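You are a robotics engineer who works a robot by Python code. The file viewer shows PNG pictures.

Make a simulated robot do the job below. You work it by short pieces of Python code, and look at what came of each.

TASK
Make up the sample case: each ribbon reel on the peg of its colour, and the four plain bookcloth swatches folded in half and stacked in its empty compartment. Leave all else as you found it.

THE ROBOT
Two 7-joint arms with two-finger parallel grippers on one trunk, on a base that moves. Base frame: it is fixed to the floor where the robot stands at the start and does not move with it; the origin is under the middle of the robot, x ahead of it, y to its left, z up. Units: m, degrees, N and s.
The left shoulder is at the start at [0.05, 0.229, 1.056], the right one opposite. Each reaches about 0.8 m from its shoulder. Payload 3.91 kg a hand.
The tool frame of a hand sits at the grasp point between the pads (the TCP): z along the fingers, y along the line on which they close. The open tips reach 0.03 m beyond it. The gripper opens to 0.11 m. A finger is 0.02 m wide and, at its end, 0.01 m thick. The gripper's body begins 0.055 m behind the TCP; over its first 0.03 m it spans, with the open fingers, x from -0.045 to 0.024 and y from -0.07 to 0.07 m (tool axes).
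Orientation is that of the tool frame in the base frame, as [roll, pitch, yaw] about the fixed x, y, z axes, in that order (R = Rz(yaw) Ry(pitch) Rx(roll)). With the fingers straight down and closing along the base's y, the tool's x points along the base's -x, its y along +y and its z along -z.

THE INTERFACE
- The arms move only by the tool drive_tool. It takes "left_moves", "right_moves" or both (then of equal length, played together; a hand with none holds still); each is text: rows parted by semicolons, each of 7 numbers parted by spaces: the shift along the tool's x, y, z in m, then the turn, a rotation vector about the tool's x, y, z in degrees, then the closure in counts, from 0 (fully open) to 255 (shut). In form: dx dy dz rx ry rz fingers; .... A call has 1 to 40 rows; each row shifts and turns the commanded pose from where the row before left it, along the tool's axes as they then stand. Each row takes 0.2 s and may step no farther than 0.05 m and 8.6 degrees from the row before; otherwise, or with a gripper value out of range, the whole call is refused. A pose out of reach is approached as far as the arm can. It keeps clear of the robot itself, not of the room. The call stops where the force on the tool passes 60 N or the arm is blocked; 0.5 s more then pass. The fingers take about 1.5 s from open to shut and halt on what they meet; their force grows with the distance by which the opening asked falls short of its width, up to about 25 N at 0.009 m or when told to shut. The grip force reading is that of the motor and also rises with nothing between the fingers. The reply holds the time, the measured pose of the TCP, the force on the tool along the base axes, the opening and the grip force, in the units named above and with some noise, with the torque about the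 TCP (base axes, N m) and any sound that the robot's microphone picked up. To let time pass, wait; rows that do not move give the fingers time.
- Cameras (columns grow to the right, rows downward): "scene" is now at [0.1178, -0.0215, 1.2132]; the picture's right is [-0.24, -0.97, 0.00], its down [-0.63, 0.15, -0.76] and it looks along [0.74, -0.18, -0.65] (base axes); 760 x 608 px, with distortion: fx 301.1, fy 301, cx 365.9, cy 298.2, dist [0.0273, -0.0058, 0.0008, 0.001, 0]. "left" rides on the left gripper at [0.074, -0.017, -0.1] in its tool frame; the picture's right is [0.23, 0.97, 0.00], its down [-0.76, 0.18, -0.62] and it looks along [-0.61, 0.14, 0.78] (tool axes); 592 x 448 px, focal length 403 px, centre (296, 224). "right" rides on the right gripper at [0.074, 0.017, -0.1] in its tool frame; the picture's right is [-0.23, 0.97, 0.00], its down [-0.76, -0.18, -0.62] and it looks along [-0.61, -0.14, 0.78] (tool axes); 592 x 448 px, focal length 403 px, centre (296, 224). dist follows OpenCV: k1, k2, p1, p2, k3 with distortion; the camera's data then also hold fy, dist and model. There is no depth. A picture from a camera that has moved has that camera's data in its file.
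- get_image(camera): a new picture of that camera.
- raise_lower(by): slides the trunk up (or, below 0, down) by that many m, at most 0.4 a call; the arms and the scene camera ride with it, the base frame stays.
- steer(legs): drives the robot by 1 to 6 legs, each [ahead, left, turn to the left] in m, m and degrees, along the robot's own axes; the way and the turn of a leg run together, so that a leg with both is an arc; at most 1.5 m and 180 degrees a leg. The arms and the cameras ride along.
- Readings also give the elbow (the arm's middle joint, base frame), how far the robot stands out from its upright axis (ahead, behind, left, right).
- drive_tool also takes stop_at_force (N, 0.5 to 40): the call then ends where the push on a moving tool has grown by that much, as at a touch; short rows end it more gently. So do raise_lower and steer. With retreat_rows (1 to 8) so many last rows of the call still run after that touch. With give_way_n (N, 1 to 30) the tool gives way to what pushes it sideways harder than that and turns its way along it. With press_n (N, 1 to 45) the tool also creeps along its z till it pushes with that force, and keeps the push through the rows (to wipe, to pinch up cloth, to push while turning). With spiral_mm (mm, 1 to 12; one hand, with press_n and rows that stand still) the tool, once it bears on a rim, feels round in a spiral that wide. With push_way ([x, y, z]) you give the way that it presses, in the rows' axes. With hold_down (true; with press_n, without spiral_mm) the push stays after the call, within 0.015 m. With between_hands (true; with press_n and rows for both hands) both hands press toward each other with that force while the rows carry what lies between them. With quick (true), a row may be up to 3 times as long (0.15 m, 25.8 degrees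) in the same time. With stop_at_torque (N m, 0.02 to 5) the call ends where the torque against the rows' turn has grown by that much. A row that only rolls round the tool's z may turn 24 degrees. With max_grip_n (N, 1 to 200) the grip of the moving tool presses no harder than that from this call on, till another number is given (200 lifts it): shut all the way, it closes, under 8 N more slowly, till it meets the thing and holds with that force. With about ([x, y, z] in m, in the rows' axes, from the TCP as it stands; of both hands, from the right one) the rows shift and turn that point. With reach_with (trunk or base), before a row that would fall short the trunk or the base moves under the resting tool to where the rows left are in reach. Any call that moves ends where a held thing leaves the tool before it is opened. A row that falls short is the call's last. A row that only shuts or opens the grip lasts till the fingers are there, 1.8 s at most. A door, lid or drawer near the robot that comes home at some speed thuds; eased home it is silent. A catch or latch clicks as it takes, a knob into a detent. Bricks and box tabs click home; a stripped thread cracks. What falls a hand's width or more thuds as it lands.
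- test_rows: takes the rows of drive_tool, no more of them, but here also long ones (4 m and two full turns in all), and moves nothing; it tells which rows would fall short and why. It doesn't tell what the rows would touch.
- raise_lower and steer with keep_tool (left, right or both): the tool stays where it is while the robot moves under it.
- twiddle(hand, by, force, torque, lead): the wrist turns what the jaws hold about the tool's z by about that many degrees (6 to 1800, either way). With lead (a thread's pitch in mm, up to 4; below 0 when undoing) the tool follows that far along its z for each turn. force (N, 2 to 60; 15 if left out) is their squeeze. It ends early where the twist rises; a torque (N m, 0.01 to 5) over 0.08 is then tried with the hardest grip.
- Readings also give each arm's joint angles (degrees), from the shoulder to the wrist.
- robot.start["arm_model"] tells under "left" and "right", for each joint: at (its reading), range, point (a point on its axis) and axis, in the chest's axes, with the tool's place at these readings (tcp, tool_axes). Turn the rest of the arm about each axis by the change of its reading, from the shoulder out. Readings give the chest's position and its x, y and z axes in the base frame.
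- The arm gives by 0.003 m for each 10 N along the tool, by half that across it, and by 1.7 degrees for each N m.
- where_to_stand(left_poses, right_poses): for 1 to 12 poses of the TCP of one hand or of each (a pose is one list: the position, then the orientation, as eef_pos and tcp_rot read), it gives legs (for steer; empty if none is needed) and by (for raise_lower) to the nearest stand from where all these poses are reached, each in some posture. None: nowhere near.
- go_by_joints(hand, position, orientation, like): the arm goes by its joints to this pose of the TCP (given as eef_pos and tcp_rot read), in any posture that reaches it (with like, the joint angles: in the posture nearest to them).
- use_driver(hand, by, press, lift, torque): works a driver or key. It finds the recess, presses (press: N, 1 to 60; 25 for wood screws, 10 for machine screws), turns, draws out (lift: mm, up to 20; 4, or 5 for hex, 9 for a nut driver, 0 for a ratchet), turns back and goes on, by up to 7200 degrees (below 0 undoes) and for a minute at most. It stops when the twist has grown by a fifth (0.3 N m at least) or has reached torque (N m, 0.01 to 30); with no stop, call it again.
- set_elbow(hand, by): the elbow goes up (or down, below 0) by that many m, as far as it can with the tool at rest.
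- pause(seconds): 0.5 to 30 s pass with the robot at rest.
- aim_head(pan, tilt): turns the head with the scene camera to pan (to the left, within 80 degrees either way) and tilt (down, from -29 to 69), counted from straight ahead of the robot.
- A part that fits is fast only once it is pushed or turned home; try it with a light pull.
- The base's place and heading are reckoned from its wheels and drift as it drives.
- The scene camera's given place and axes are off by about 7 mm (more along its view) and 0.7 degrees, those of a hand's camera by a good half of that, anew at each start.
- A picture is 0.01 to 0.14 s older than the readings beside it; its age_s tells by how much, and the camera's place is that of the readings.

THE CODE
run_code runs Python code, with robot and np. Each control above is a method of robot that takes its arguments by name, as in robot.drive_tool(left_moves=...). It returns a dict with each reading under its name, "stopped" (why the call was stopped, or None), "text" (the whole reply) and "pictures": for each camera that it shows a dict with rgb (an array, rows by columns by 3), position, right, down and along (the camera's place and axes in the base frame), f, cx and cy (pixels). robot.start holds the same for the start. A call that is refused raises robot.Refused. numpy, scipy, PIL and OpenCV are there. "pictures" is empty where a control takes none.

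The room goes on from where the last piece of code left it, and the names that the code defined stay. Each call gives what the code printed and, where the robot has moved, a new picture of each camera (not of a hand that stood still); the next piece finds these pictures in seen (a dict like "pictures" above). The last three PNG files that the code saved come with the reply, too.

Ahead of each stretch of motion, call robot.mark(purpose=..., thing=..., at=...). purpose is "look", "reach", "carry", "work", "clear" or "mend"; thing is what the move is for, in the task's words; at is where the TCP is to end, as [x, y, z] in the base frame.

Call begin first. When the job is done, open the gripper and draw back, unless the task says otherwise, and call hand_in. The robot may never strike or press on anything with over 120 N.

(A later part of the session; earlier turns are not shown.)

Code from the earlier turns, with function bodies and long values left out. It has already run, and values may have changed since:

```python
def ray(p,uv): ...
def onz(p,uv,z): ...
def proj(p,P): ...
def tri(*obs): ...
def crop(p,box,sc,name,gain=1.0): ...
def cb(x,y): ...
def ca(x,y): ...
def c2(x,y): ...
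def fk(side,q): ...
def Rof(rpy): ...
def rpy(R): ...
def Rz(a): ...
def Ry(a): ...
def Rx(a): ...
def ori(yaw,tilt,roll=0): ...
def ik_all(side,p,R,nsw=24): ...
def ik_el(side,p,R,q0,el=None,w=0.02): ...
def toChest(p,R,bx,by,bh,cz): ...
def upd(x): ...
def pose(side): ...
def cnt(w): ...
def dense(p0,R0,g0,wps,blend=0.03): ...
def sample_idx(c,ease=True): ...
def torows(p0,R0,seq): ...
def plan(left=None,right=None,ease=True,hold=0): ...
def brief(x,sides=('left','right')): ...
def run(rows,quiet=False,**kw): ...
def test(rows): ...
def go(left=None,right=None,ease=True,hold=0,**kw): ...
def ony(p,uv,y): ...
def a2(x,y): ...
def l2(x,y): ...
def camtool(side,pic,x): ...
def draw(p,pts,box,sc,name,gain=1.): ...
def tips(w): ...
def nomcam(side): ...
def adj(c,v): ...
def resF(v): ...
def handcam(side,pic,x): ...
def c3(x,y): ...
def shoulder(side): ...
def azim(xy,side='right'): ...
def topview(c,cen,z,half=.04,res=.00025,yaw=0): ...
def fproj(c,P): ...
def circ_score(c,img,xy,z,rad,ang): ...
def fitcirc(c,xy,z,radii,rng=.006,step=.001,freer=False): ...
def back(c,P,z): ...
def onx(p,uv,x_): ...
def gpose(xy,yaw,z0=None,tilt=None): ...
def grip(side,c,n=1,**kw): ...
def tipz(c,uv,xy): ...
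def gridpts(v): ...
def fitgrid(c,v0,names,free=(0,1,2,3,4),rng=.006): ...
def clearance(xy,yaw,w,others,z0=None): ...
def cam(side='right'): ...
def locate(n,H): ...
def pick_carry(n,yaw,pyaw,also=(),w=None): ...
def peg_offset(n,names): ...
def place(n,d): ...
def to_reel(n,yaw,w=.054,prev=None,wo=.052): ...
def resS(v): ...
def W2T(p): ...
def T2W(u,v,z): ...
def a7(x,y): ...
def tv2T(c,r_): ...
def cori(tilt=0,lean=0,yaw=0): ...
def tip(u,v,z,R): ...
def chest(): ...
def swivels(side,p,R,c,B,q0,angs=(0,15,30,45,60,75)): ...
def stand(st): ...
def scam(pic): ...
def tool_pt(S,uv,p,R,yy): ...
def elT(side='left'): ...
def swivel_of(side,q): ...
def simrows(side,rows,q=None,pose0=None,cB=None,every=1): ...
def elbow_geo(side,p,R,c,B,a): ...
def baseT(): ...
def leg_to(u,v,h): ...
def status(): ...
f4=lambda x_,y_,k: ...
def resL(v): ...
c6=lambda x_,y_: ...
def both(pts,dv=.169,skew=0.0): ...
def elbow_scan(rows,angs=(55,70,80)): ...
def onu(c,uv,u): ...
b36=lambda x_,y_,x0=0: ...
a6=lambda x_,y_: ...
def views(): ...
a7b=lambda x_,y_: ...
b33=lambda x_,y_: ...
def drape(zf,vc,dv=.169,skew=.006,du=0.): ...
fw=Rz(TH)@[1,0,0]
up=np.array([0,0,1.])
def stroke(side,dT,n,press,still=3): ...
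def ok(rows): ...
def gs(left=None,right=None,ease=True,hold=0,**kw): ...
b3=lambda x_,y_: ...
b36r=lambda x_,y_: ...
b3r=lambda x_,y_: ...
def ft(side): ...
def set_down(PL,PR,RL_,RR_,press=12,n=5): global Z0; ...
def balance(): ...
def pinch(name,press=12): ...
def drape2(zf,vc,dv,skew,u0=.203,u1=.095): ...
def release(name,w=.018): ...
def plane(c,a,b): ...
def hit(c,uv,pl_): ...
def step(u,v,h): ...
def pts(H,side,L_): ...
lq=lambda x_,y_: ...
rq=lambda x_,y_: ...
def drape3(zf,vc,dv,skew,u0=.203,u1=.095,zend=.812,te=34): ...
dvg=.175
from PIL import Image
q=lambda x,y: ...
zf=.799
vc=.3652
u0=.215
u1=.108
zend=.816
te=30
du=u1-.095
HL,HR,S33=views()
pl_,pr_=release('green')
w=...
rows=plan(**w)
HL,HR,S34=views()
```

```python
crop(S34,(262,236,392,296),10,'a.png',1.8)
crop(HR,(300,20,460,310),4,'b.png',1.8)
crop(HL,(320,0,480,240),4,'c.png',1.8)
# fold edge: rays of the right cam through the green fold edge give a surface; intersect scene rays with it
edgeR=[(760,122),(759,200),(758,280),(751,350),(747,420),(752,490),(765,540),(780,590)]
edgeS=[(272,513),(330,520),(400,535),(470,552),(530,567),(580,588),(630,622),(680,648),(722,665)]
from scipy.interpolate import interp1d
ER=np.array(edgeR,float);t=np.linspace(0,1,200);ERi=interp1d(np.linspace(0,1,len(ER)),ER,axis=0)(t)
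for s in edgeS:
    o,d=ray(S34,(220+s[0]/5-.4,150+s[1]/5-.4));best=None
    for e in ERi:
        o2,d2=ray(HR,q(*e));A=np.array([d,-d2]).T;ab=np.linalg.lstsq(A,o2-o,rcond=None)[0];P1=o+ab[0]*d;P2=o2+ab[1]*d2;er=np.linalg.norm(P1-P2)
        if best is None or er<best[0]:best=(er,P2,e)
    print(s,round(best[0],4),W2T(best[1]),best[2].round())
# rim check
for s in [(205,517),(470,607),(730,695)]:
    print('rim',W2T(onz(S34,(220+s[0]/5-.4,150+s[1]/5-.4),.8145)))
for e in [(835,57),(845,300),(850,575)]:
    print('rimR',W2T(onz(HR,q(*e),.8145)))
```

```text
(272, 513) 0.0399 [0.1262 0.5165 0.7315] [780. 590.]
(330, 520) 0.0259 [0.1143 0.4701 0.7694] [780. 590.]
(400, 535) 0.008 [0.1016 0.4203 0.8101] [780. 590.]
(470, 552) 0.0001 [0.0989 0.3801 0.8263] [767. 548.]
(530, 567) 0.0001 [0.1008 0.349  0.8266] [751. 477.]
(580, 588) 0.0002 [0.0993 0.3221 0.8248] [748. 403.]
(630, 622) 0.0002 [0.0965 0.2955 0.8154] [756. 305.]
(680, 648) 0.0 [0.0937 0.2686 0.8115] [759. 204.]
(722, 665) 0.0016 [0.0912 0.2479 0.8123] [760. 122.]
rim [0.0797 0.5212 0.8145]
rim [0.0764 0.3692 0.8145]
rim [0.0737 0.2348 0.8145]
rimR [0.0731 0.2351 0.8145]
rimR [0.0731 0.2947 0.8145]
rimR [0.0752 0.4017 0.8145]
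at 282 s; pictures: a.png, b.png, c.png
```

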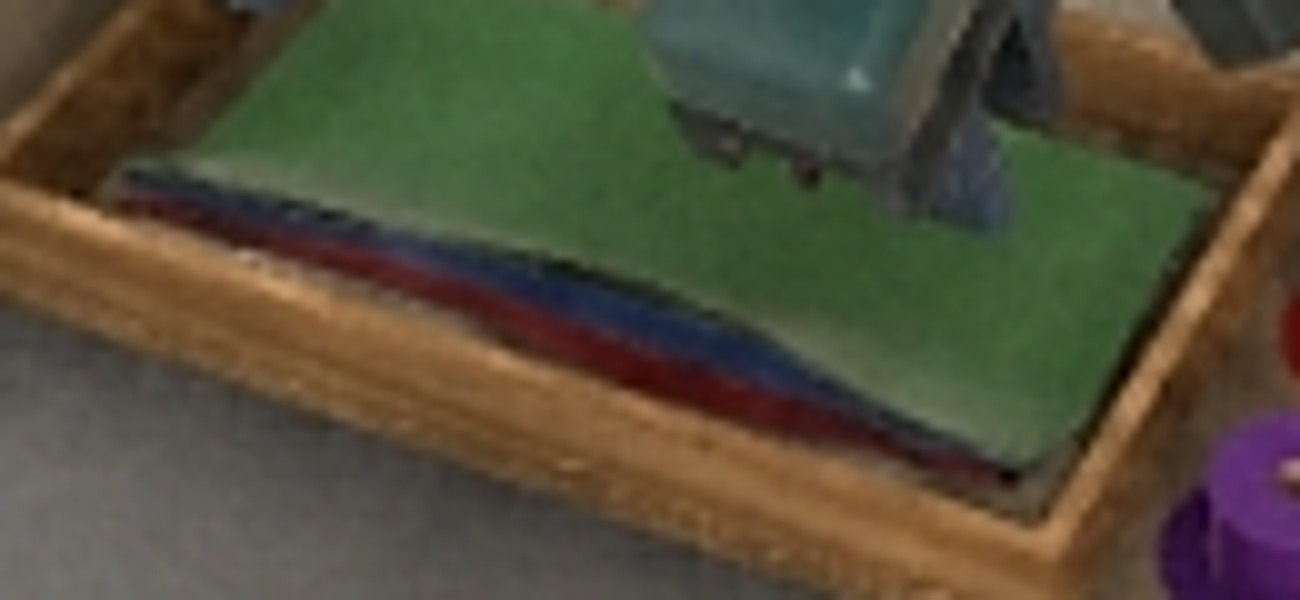

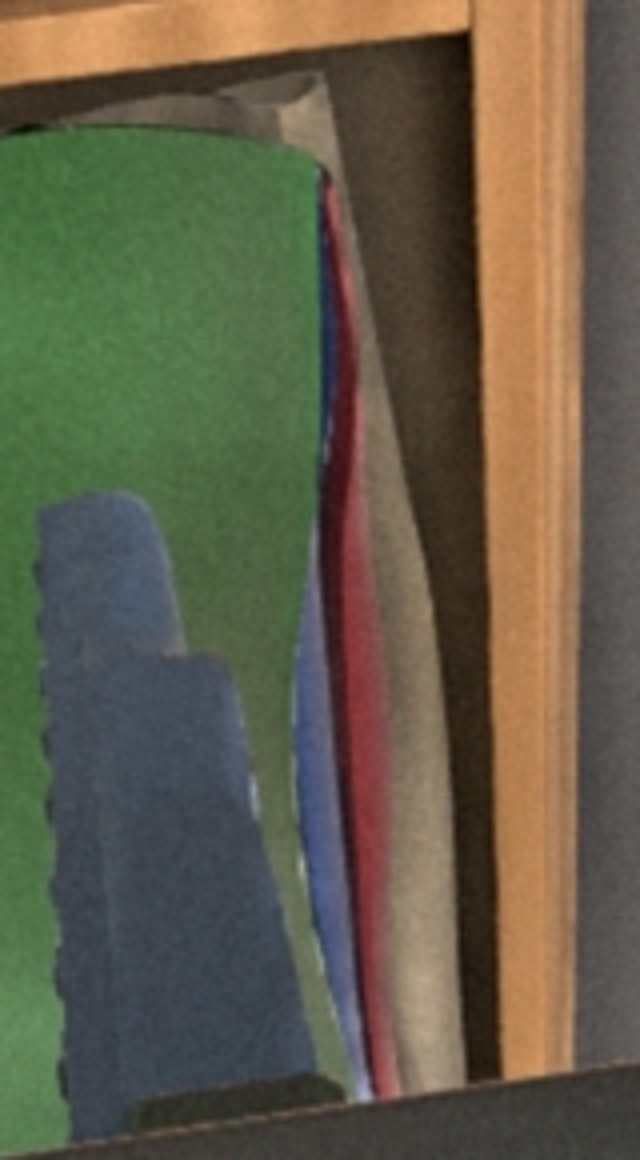

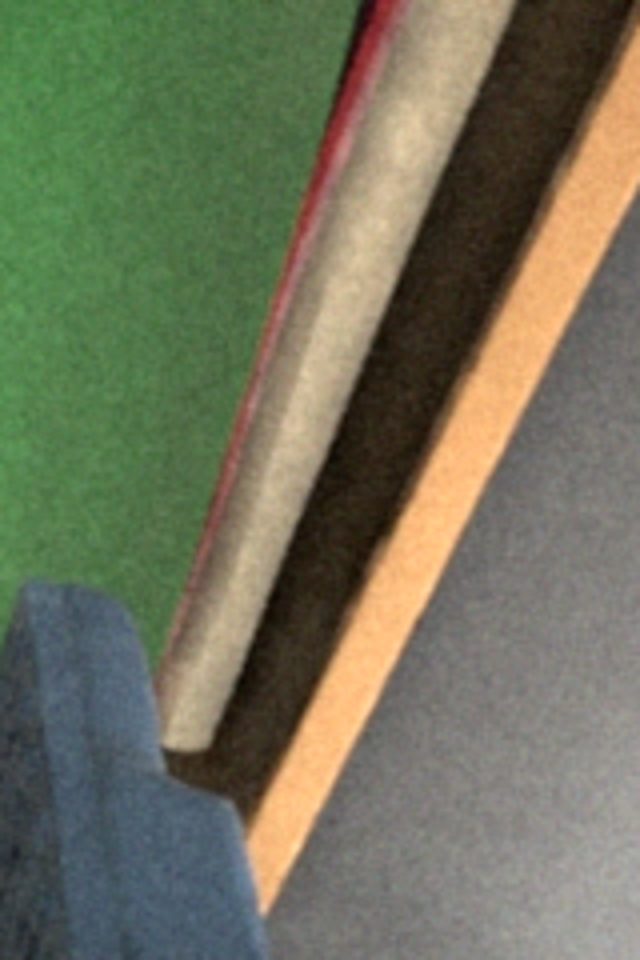

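```python
Rp=cori(13)
w=dict(left=[dict(p=tip(.112,.362,.868,Rp),R=Rp,g=255,v=.018,b=.012),dict(p=tip(.109,.356,.836,Rp),R=Rp,v=.012)],
       right=[dict(p=tip(.03,.10,.935,cori(18)),R=cori(18),g=100,b=.02),dict(p=tip(-.02,0.0,.96,cori(15)),R=cori(15),g=0)])
rows=plan(**w);print(ok(rows),len(rows['left']));elbow_scan(rows)
w2=dict(left=w['left']+[dict(p=tip(.109,.356,.79,Rp),R=Rp)]);r2=plan(**w2);print(ok(r2));elbow_scan(r2)
```

```text
True 10
left D 0.573 0.581 ('elbow v max', array([0.414, 0.427, 0.433]))
right D 0.279 0.539 
True
left D 0.573 0.593 ('elbow v max', array([0.414, 0.427, 0.433]))
at 282 s; pictures: scene
```

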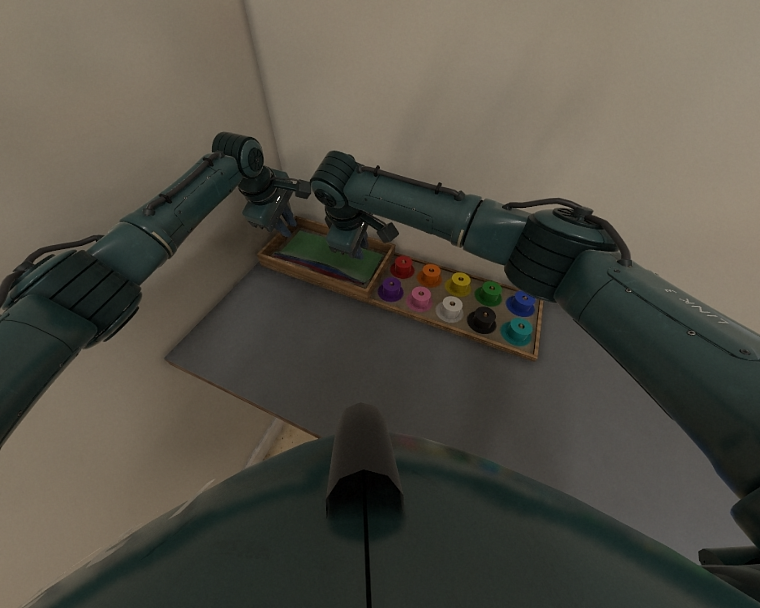

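```python
Rp=cori(13)
w=dict(left=[dict(p=tip(.110,.362,.868,Rp),R=Rp,g=255,v=.018,b=.012),dict(p=tip(.107,.356,.834,Rp),R=Rp,v=.012),dict(p=tip(.105,.356,.810,Rp),R=Rp,v=.008)],
       right=[dict(p=tip(.05,.14,.935,cori(18)),R=cori(18),g=100,b=.02),dict(p=tip(0.0,0.05,.96,cori(15)),R=cori(15),g=0)])
robot.mark(purpose="work",thing="folds of the stacked bookcloth swatches",at=[float(a) for a in tip(.105,.356,.797,Rp)])
x=gs(**w);status()
p,R=pose('left');d=R.T@np.array([0,0,-.003])
x=run({'left':['%.5f %.5f %.5f 0 0 0 255'%tuple(d)]*7},stop_at_force=8,quiet=True);print(x['stopped']);status()
HL,HR,S35=views()
Image.fromarray(HL['rgb']).resize((1184,896)).save('a.png')
crop(S35,(220,150,440,330),5,'c.png',1.5)
```

```text
base [-0.439  0.008 26.15 ] cz 1.1769
   left tip [0.1048 0.3549 0.8091] elbow [-0.244  0.367  1.05 ] sw 56 F [2.0, 1.0, 2.1] w 0.0 gf 19.3
   right tip [0.0002 0.049  0.9596] elbow [ 0.008 -0.242  1.131] sw 80 F [0.5, -1.1, -1.0] w 0.1081 gf 0.0
stopped in row 7 (left hand): the force on the tool changed by as much as was asked; the commanded pose now lies on the row's line, as far along as the tool got
base [-0.439  0.008 26.15 ] cz 1.1768
   left tip [0.1062 0.3547 0.8004] elbow [-0.244  0.364  1.047] sw 56 F [0.6, -0.2, 2.2] w 0.0 gf 19.8
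   right tip [-0.0001  0.0488  0.9596] elbow [ 0.008 -0.242  1.131] sw 80 F [0.8, -1.2, -0.8] w 0.1081 gf 0.1
at 287 s; pictures: scene, right, left, a.png, c.png
```

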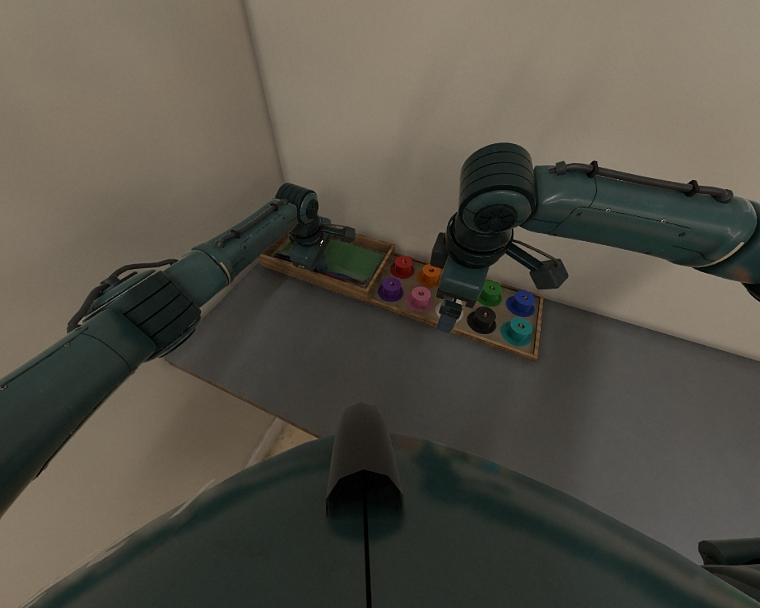

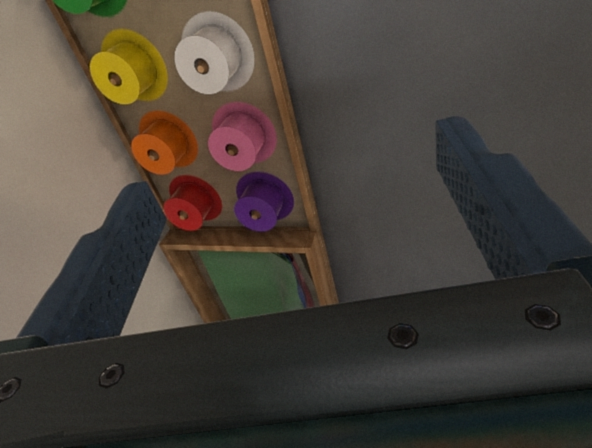

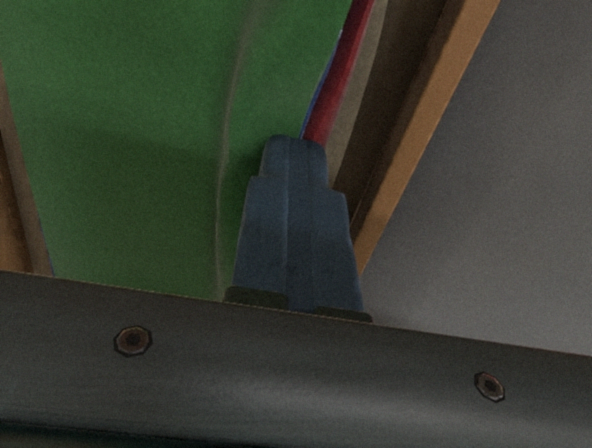

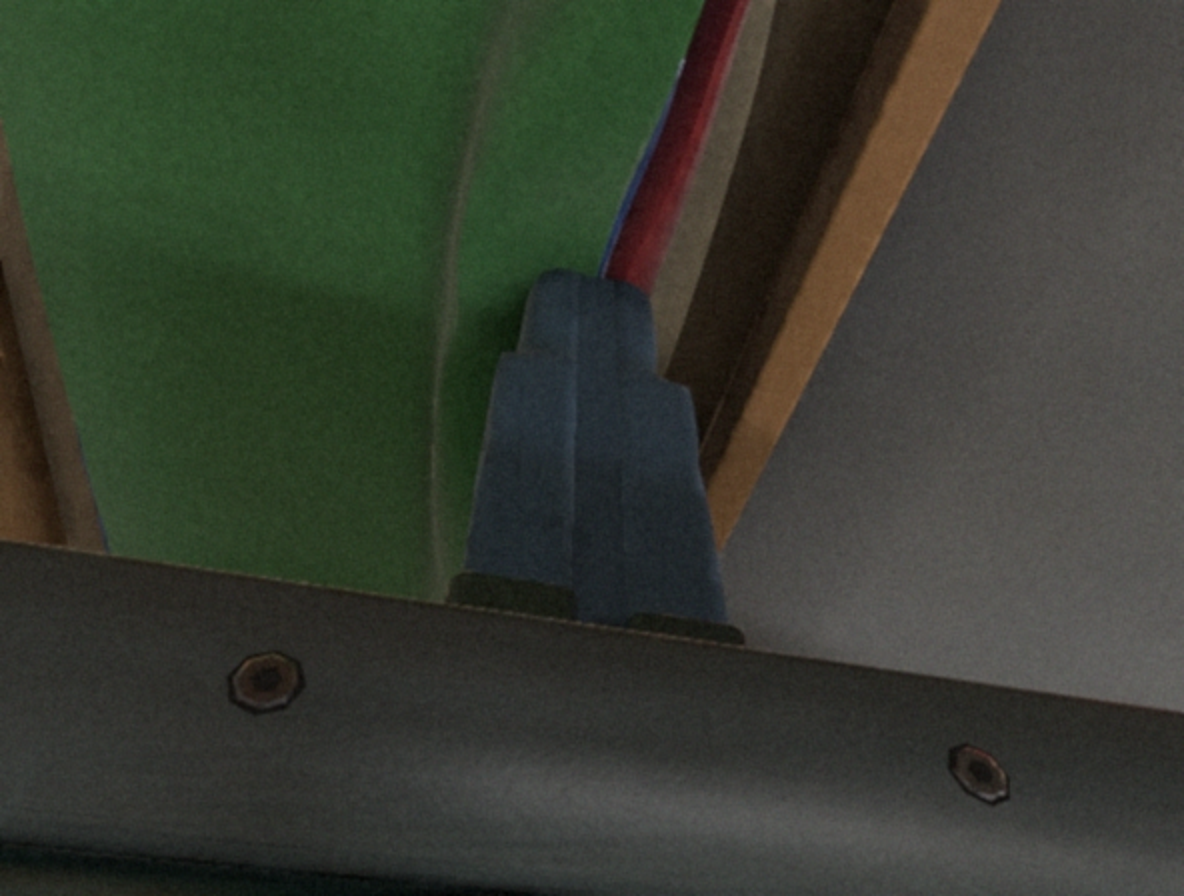

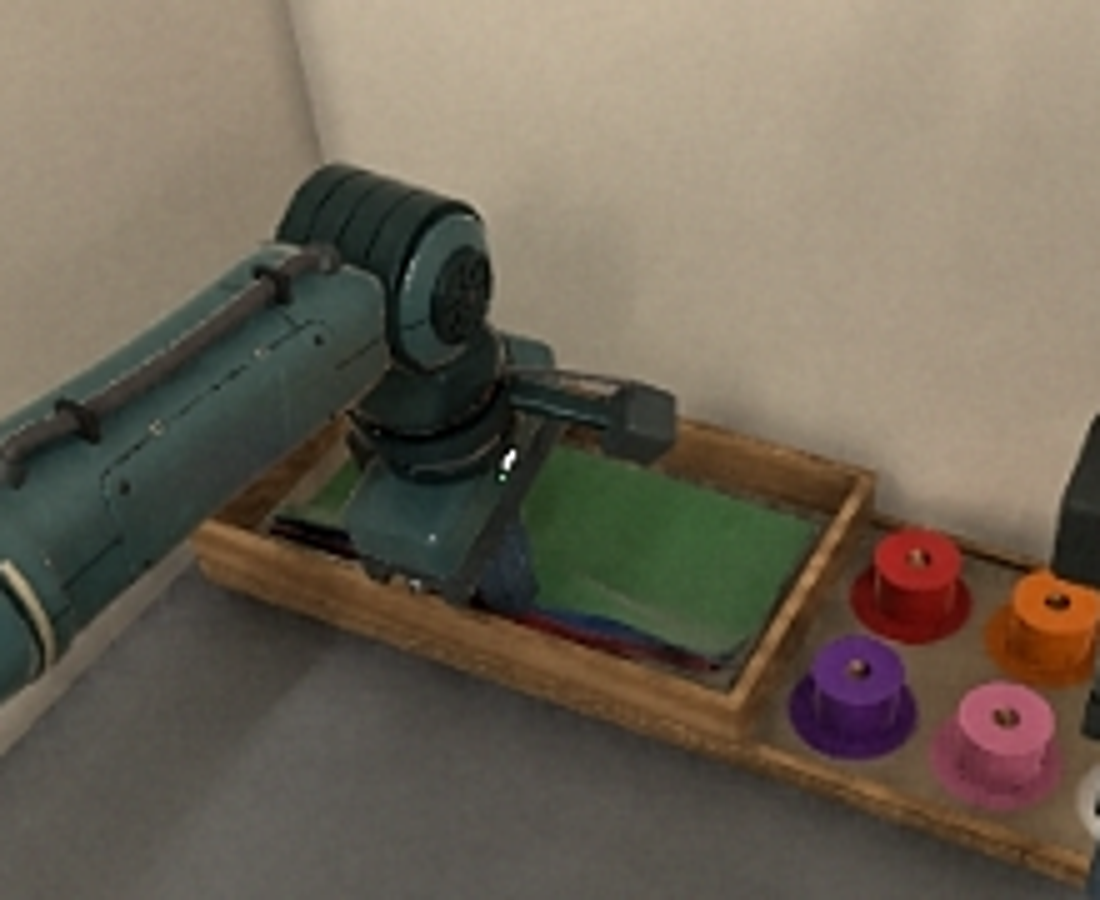

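```python
robot.mark(purpose="clear",thing="stacked bookcloth swatches",at=[float(a) for a in tip(.085,.335,.90,Rp)])
x=gs(left=[dict(p=tip(.104,.355,.845,Rp),R=Rp,v=.014,b=.012),dict(p=tip(.085,.335,.90,Rp),R=Rp,v=.025)]);status()
HL,HR,S36=views()
Image.fromarray(HL['rgb']).resize((1184,896)).save('a.png')
crop(HR,(150,200,360,330),5,'b.png',1.5)
crop(S36,(240,200,420,320),6,'c.png',1.6)
```

```text
base [-0.439  0.008 26.15 ] cz 1.1769
   left tip [0.0847 0.335  0.8991] elbow [-0.254  0.395  1.065] sw 55 F [0.2, 0.5, 0.2] w 0.0 gf 19.6
   right tip [0.0002 0.0489 0.9595] elbow [ 0.008 -0.242  1.131] sw 80 F [0.7, -1.1, -0.8] w 0.1081 gf 0.0
at 289 s; pictures: scene, left, a.png, b.png, c.png
```

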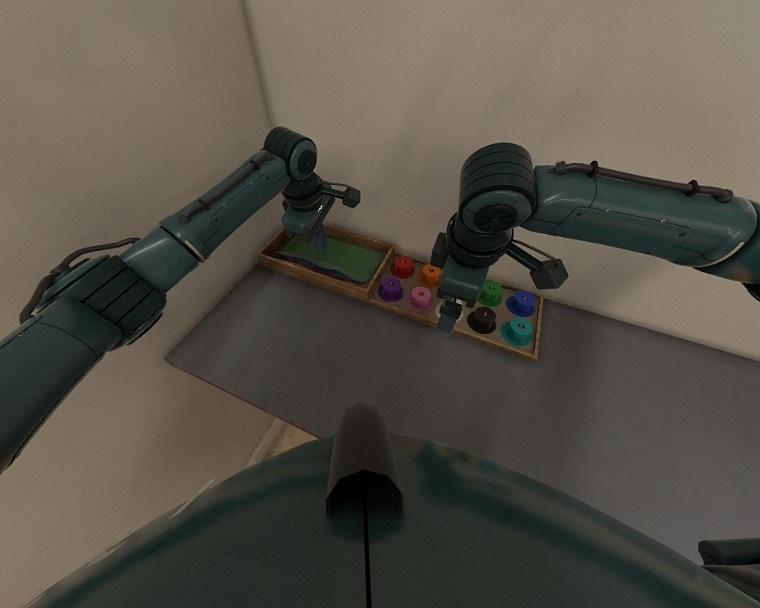

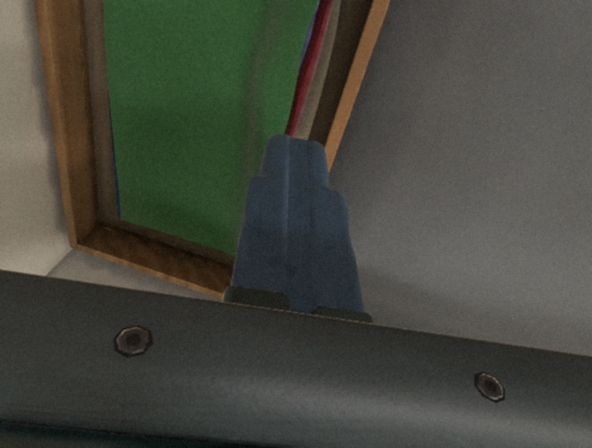

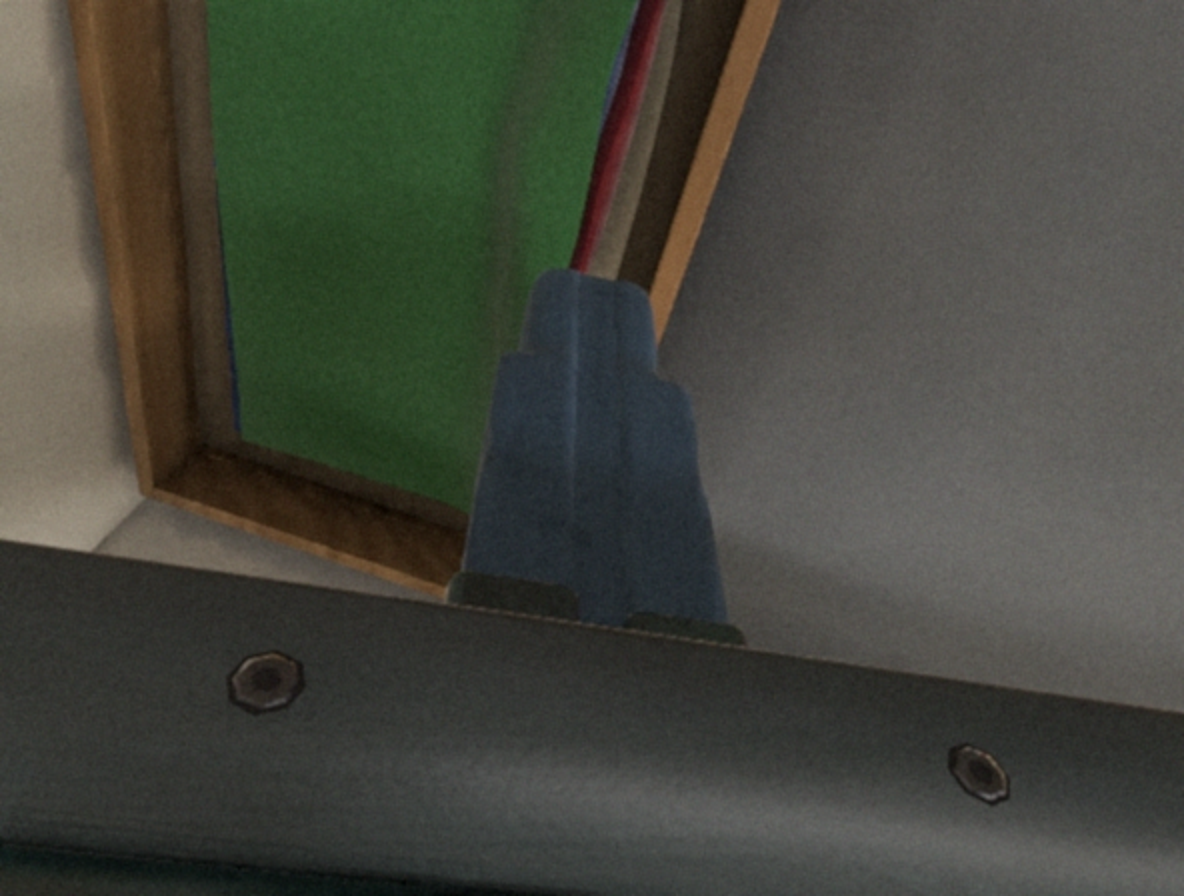

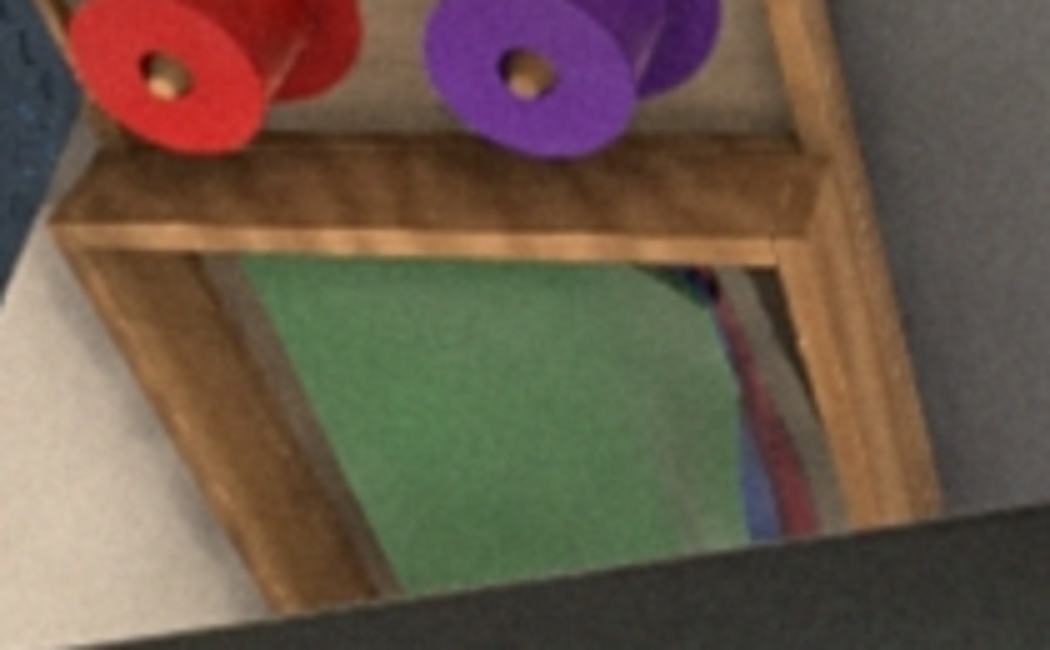

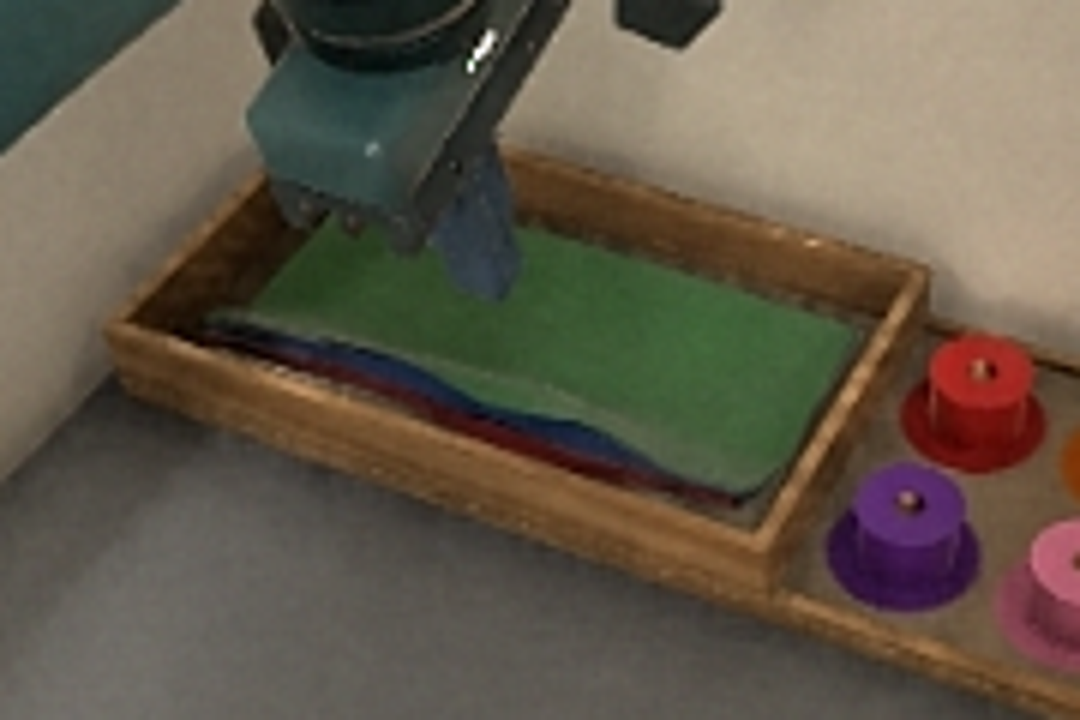

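```python
sq=lambda x,y:(240+x/6-.42,200+y/6-.42)
def edge_match(cam,qq,edge,edgeS):
    E=np.array(edge,float);Ei=interp1d(np.linspace(0,1,len(E)),E,axis=0)(np.linspace(0,1,200))
    for s in edgeS:
        o,d=ray(S36,sq(*s));best=None
        for e in Ei:
            o2,d2=ray(cam,qq(*e));A=np.array([d,-d2]).T;ab=np.linalg.lstsq(A,o2-o,rcond=None)[0];P1=o+ab[0]*d;P2=o2+ab[1]*d2;er=np.linalg.norm(P1-P2)
            if best is None or er<best[0]:best=(er,P2,e)
        print(s,round(best[0],4),W2T(best[1]),best[2].round())
eS=[(290,335),(370,352),(420,372),(470,400),(520,412),(570,420),(610,438),(660,468),(735,492)]
edge_match(HL,q,[(637,0),(620,50),(603,110),(592,175),(580,230),(570,268)],eS)
print()
edge_match(HR,lambda x,y:(150+x/5-.4,200+y/5-.4),[(708,305),(725,345),(740,390),(740,460),(748,540)],eS[4:])
for n,s,z in[('far right',(858,328),.797),('near right',(735,492),.812),('near left',(205,320),.812)]:print(n,W2T(onz(S36,sq(*s),z)))
print('far left',W2T(onz(HL,q(242,438),.797)))
```

```text
(290, 335) 0.0764 [0.1006 0.365  0.8167] [570. 268.]
(370, 352) 0.0457 [0.101  0.3663 0.8141] [570. 268.]
(420, 372) 0.0249 [0.1015 0.3681 0.8103] [570. 268.]
(470, 400) 0.0025 [0.1023 0.3706 0.805 ] [570. 268.]
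(520, 412) 0.0001 [0.1015 0.3494 0.8086] [585. 205.]
(570, 420) 0.0002 [0.1018 0.3267 0.8127] [600. 125.]
(610, 438) 0.0001 [0.1017 0.3095 0.8096] [619.  52.]
(660, 468) 0.0101 [0.102  0.2996 0.7972] [637.   0.]
(735, 492) 0.041 [0.1032 0.3009 0.7886] [637.   0.]

(520, 412) 0.0081 [0.1138 0.3591 0.7823] [748. 540.]
(570, 420) 0.0051 [0.0996 0.3263 0.8076] [748. 540.]
(610, 438) 0.0001 [0.0906 0.3031 0.8226] [747. 529.]
(660, 468) 0.0 [0.0886 0.2811 0.8169] [740. 441.]
(735, 492) 0.0 [0.0792 0.2455 0.8276] [731. 363.]
far right [0.2132 0.2474 0.797 ]
near right [0.0924 0.2515 0.812 ]
near left [0.0951 0.4937 0.812 ]
far left [0.2152 0.4863 0.797 ]
at 289 s; pictures: none, as the robot has not moved
```

```python
w=dict(left=[dict(p=tip(.02,.27,.96,cori(13)),R=cori(13),g=0,v=.02)])
rows=plan(**w,hold=2);print(ok(rows),len(rows['left']));elbow_scan(rows)
robot.mark(purpose="clear",thing="sample case",at=[float(a) for a in w['left'][-1]['p']])
x=gs(**w,hold=2);status()
HL,HR,S37=views()
crop(S37,(240,200,560,370),4,'a.png',1.5)
Image.fromarray(HR['rgb']).resize((1184,896)).save('b.png')
Image.fromarray(HL['rgb']).resize((1184,896)).save('c.png')
```

```text
True 10
left D 0.467 0.541 ('elbow v max', array([0.414, 0.438, 0.447]))
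base [-0.439  0.008 26.15 ] cz 1.1763
   left tip [0.0206 0.2701 0.9593] elbow [-0.268  0.413  1.062] sw 55 F [0.0, 0.1, -0.3] w 0.1099 gf 0.0
   right tip [0.0002 0.049  0.9595] elbow [ 0.008 -0.242  1.131] sw 80 F [0.7, -1.0, -1.0] w 0.1081 gf 0.1
at 291 s; pictures: scene, left, a.png, b.png, c.png
```

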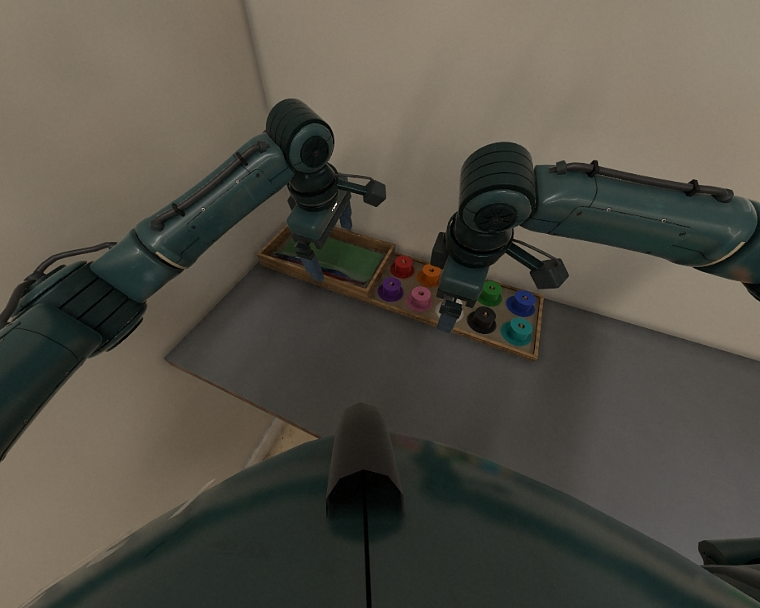

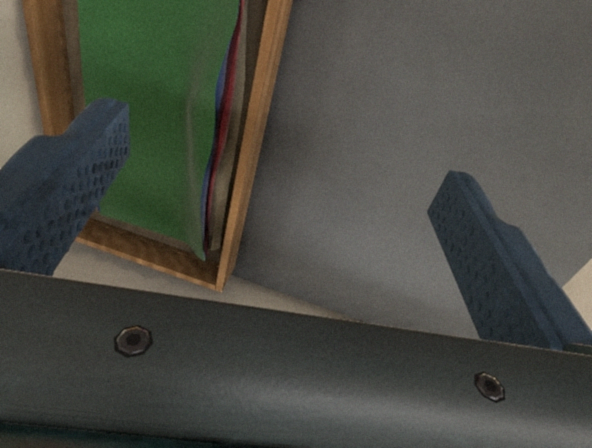

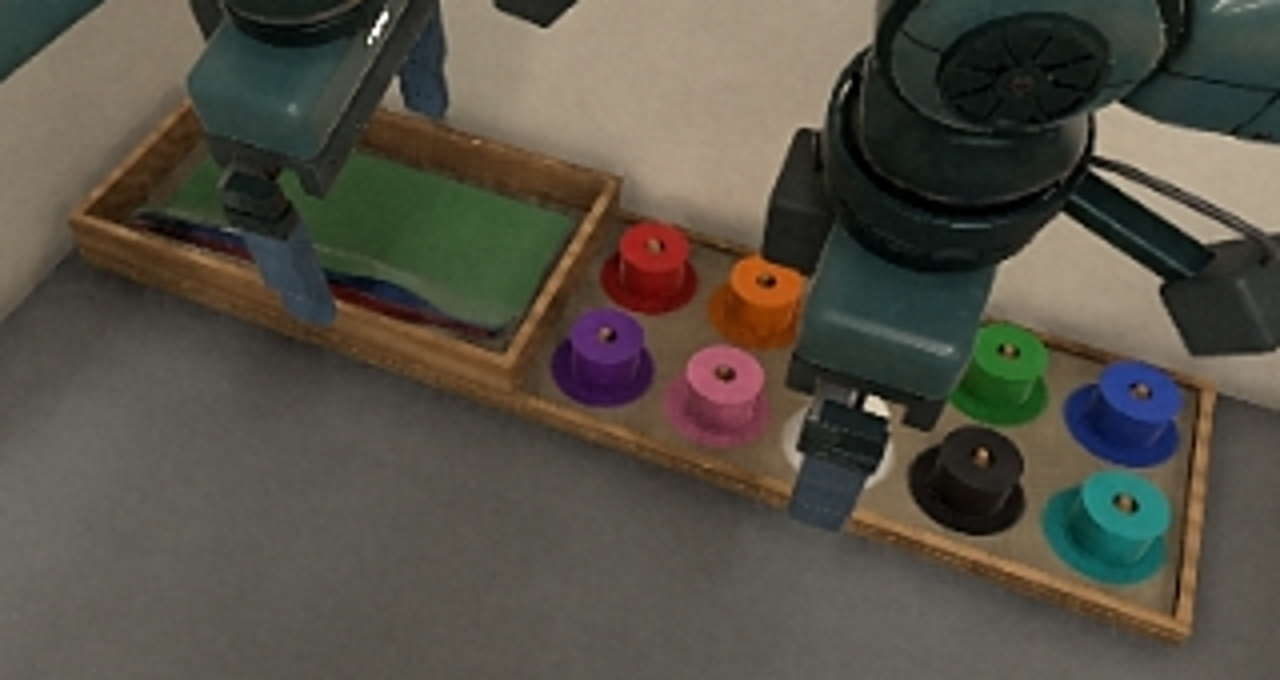

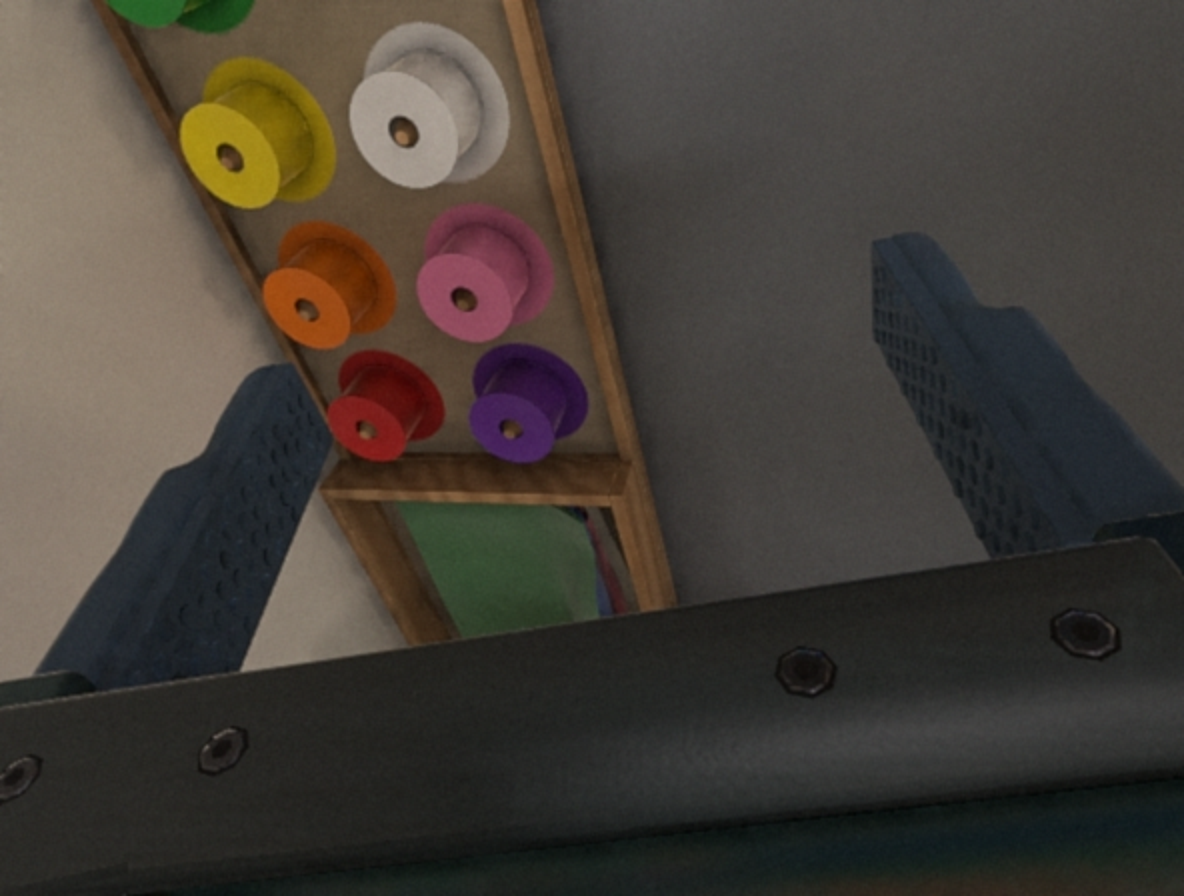

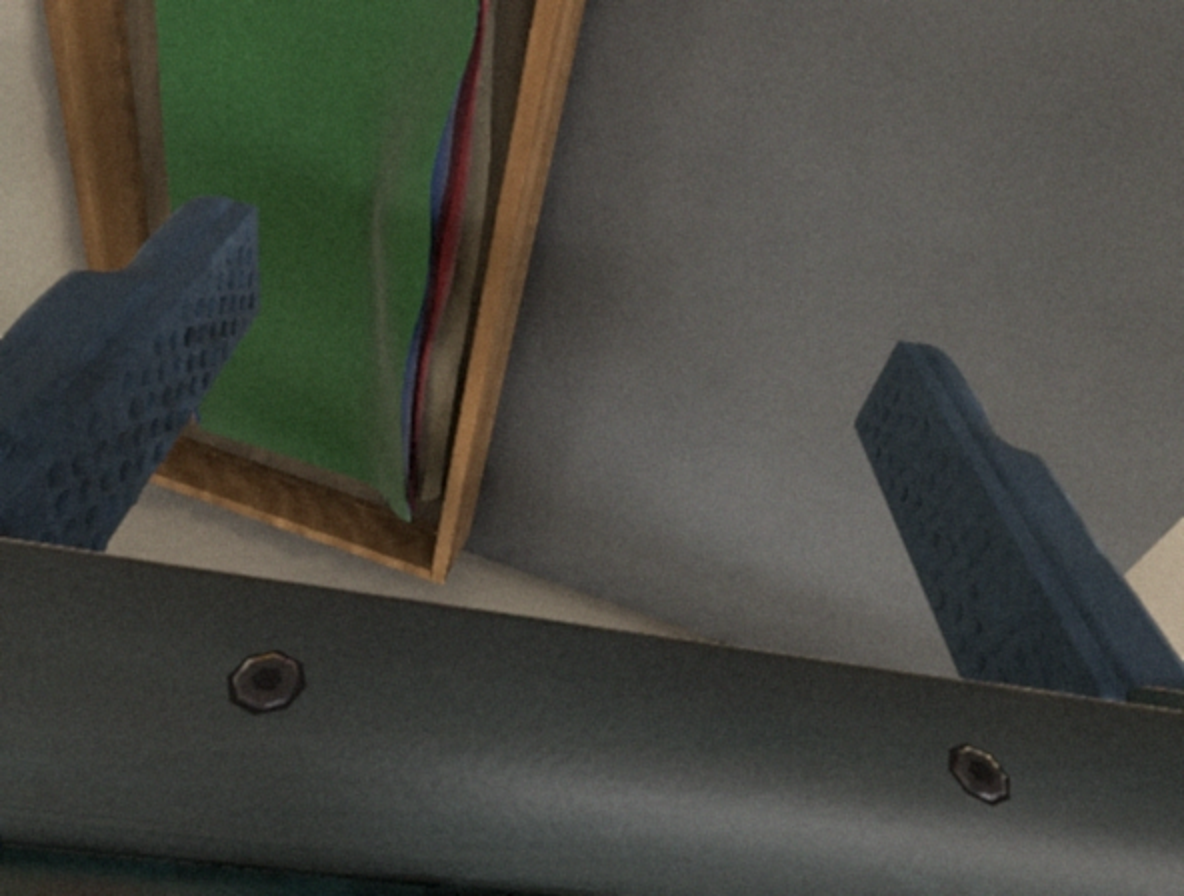

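Request:
hand_in()

```text
Handed in.
```

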